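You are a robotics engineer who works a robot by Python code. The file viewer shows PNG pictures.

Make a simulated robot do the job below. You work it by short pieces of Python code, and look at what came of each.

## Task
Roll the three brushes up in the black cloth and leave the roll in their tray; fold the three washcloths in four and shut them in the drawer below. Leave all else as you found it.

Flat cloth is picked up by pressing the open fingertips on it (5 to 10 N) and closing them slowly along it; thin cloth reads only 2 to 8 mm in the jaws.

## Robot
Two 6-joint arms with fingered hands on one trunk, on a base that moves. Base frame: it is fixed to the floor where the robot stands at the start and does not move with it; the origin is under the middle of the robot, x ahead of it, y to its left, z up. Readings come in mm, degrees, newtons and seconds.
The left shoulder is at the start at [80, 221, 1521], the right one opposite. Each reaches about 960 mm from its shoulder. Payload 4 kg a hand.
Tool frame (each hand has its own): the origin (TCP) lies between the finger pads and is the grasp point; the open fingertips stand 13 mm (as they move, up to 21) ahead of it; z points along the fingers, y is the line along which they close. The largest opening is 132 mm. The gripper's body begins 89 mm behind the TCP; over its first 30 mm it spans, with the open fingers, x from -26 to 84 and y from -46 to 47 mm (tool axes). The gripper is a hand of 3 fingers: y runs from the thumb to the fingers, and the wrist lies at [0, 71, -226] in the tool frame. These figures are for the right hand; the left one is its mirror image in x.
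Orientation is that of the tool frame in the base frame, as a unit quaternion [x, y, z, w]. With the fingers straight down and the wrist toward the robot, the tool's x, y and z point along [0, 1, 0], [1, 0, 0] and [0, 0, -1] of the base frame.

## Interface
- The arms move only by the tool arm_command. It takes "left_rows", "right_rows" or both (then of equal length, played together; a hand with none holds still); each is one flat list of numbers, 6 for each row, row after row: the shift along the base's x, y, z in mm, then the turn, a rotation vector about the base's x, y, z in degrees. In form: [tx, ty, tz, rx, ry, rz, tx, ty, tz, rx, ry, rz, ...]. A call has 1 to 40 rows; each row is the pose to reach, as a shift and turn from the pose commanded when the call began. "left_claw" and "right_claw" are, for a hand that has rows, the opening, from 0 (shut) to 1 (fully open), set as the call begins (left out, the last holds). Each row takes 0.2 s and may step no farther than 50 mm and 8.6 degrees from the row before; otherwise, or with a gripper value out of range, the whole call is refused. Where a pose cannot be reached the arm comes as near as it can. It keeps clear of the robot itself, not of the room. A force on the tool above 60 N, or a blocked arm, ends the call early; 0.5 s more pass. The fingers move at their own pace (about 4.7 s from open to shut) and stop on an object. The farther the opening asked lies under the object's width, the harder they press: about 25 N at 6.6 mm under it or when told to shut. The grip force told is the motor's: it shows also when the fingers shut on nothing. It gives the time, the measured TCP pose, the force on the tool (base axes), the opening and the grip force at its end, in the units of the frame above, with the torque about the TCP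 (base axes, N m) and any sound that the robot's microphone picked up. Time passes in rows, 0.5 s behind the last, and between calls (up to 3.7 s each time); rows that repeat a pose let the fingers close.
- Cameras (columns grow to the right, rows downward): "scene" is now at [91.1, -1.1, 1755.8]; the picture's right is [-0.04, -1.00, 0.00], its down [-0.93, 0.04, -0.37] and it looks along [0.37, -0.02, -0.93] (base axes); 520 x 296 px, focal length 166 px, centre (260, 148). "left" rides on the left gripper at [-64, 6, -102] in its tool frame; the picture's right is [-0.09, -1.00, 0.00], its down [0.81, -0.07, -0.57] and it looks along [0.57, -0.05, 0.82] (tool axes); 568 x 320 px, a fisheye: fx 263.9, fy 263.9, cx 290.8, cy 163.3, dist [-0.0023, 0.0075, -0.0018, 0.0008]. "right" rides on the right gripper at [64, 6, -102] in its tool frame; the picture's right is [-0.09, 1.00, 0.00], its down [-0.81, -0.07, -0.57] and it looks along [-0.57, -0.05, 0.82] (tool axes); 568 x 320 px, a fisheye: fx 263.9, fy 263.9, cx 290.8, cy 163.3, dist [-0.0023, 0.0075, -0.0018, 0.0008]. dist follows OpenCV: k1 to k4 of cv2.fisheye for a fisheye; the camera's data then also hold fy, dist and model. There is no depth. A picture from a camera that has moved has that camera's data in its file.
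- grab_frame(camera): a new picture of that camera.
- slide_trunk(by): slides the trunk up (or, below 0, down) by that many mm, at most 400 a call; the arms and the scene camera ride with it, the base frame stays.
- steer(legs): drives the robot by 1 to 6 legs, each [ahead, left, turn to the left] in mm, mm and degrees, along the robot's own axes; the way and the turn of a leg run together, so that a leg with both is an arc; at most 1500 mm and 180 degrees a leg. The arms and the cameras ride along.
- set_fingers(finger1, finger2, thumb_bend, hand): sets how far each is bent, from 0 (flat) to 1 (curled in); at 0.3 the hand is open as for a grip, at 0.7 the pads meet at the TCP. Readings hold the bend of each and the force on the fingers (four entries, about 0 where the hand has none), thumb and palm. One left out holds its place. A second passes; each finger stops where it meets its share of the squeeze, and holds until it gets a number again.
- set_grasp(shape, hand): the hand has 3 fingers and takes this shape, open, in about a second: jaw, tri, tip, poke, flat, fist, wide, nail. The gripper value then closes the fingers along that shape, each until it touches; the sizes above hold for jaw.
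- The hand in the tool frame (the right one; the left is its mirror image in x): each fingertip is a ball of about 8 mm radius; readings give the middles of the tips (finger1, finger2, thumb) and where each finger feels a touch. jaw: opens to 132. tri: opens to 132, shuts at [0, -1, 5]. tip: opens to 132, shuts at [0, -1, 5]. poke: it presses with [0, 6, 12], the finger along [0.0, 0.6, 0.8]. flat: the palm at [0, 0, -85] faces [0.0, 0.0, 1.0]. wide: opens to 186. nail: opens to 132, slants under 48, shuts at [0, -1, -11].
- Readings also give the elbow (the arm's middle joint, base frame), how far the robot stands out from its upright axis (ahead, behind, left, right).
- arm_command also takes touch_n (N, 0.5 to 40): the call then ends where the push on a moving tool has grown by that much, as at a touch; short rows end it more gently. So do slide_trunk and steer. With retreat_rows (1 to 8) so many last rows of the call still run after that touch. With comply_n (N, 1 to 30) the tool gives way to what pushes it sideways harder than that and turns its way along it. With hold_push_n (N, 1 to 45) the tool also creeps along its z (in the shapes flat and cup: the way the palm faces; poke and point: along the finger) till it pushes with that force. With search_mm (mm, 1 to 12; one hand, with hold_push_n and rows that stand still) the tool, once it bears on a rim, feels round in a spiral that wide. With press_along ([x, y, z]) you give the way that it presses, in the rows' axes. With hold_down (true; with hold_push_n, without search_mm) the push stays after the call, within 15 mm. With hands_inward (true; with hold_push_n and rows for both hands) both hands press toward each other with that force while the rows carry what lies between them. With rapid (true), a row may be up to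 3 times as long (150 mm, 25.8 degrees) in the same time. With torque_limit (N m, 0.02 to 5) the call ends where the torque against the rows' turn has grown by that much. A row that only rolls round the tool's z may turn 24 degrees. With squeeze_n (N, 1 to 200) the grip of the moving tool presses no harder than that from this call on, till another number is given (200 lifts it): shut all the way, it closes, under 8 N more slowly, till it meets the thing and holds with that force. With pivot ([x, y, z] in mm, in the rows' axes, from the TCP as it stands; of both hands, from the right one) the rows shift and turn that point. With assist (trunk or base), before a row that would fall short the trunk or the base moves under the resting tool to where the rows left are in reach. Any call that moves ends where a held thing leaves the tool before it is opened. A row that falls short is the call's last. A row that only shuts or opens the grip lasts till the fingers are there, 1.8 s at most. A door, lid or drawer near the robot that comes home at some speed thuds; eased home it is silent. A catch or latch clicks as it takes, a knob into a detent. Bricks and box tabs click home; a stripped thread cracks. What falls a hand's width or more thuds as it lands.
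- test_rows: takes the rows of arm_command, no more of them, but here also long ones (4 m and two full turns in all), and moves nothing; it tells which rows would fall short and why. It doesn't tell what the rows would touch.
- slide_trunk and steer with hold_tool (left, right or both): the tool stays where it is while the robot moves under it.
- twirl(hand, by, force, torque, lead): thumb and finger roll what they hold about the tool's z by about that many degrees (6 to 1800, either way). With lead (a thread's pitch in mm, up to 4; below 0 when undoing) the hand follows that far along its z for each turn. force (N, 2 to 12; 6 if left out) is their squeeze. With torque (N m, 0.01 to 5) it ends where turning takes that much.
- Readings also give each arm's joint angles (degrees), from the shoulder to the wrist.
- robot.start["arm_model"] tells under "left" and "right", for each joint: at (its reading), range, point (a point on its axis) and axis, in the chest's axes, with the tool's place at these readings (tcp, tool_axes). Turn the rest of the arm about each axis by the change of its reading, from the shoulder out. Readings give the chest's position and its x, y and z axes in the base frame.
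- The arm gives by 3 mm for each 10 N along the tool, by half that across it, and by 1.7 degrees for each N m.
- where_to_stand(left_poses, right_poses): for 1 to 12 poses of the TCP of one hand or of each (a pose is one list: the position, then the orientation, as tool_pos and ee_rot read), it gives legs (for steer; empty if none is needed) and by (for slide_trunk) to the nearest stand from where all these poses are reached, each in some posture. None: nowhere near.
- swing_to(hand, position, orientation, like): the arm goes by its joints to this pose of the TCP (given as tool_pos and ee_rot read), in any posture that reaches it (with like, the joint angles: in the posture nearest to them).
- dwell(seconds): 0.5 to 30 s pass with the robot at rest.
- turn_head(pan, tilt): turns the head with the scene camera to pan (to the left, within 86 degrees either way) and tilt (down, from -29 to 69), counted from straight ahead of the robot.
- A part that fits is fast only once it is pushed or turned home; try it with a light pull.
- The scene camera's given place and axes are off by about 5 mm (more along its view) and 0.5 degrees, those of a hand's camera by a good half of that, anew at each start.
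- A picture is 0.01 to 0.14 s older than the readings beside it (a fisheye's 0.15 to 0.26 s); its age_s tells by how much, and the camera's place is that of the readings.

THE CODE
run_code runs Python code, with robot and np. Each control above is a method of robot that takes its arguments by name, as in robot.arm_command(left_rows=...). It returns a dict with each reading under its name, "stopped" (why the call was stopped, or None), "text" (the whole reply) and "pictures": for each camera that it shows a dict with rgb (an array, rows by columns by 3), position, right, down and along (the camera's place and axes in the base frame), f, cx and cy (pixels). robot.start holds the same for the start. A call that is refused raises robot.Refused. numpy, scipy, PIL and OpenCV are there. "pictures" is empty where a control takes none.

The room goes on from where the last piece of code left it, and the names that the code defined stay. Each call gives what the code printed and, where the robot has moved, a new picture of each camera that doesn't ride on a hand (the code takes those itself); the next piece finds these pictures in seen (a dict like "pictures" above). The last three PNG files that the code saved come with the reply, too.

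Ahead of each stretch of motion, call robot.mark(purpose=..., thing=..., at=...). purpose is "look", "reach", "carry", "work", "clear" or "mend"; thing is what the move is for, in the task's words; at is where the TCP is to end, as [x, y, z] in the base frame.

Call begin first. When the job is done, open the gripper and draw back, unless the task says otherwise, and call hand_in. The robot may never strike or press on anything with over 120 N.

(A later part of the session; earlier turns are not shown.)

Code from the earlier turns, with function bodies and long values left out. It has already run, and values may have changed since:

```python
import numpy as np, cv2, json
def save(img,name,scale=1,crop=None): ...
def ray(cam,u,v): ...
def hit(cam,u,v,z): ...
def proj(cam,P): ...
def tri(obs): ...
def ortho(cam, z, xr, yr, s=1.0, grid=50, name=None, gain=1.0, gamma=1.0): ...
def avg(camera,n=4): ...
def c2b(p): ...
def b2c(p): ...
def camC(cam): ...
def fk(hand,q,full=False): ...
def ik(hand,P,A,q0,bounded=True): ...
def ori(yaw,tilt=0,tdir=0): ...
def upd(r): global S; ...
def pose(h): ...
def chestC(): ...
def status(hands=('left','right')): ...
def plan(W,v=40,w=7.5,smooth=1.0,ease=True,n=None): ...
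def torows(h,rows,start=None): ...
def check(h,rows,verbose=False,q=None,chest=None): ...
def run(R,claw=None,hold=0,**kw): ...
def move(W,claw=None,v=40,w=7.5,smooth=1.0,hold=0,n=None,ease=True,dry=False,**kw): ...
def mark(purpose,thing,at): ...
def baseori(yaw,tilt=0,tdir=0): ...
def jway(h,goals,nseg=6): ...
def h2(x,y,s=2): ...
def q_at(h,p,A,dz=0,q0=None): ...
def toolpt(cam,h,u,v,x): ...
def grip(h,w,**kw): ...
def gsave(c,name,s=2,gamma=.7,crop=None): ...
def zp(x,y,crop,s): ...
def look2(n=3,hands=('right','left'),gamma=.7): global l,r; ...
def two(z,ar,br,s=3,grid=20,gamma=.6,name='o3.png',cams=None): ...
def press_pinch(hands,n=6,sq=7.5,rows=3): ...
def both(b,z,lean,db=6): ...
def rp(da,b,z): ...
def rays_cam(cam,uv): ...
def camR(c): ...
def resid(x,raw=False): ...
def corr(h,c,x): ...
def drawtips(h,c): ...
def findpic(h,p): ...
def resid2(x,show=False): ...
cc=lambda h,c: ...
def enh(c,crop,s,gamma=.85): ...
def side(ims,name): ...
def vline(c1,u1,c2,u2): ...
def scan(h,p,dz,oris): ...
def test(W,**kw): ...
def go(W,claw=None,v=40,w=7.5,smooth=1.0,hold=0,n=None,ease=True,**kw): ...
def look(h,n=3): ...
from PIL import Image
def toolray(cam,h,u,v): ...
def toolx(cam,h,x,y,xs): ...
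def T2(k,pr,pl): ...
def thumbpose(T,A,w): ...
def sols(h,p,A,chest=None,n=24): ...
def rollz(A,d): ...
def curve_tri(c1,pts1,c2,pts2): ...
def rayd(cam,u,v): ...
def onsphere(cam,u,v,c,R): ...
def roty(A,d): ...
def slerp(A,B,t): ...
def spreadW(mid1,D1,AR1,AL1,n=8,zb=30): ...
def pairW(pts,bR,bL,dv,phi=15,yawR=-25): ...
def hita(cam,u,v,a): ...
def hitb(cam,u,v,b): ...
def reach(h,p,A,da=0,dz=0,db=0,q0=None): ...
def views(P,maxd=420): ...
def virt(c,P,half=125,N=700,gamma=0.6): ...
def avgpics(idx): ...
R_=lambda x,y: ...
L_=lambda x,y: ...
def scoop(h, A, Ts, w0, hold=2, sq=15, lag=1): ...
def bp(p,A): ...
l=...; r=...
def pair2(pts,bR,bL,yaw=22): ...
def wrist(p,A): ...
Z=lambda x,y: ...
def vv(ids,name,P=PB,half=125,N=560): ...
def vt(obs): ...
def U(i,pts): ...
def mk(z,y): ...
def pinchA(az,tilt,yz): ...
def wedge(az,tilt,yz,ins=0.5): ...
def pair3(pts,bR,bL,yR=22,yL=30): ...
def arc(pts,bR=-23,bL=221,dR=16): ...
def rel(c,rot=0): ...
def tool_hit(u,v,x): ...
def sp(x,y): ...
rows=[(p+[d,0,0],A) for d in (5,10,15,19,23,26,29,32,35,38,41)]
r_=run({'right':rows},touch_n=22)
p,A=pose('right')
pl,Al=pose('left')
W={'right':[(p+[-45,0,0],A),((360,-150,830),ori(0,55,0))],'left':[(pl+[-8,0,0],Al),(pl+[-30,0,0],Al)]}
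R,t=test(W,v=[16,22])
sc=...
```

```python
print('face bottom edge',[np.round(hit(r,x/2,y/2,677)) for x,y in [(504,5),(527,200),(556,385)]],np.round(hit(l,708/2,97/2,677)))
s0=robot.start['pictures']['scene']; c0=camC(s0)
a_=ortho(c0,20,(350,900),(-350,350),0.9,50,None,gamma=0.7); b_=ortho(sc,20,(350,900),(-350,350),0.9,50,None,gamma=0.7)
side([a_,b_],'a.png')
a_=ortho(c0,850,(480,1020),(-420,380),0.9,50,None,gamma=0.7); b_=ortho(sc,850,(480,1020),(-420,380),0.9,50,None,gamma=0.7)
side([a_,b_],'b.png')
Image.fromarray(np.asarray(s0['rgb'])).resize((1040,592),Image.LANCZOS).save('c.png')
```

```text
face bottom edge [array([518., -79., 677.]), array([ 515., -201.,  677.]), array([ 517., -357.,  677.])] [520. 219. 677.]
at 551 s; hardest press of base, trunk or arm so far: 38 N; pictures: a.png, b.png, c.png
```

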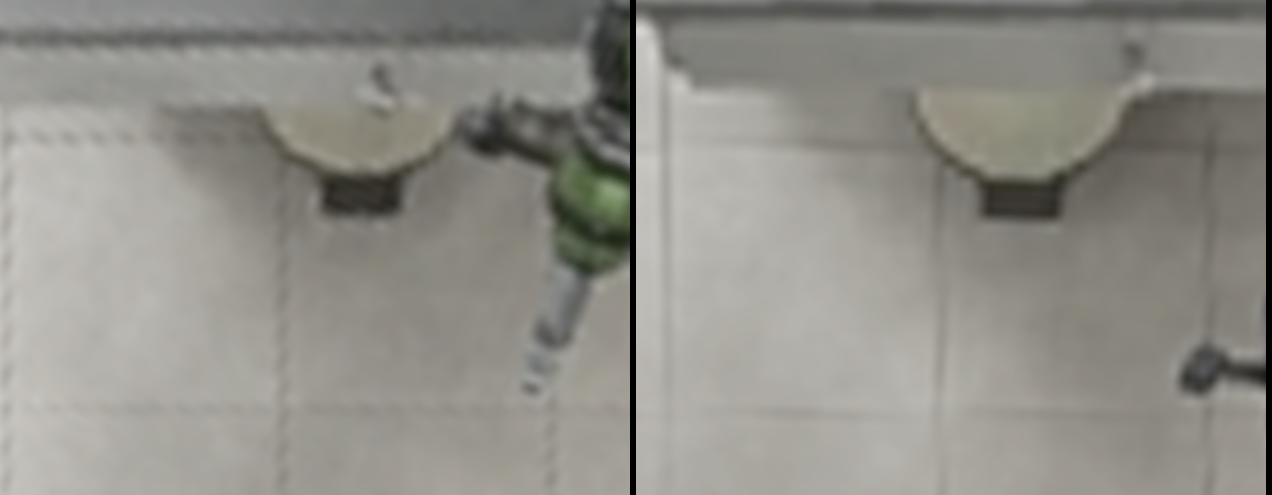

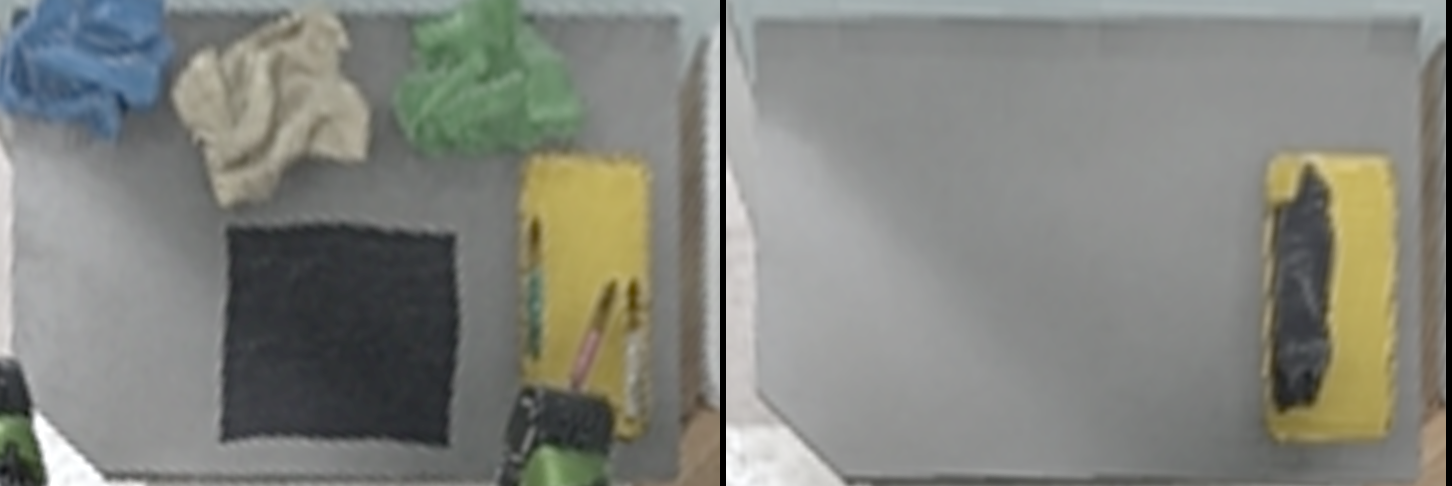

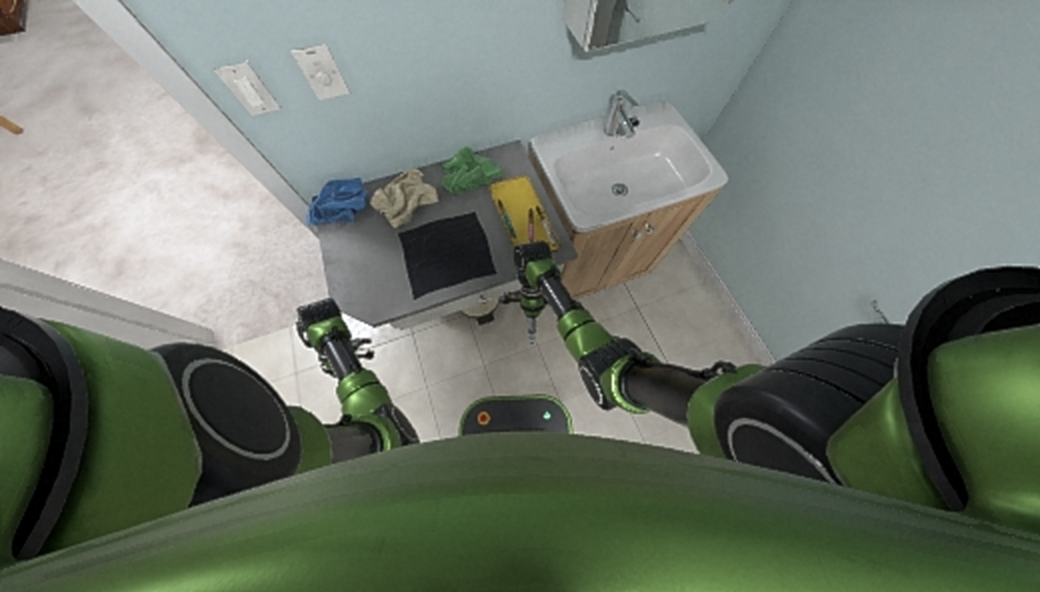

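Request:
hand_in()

```text
Handed in.
```

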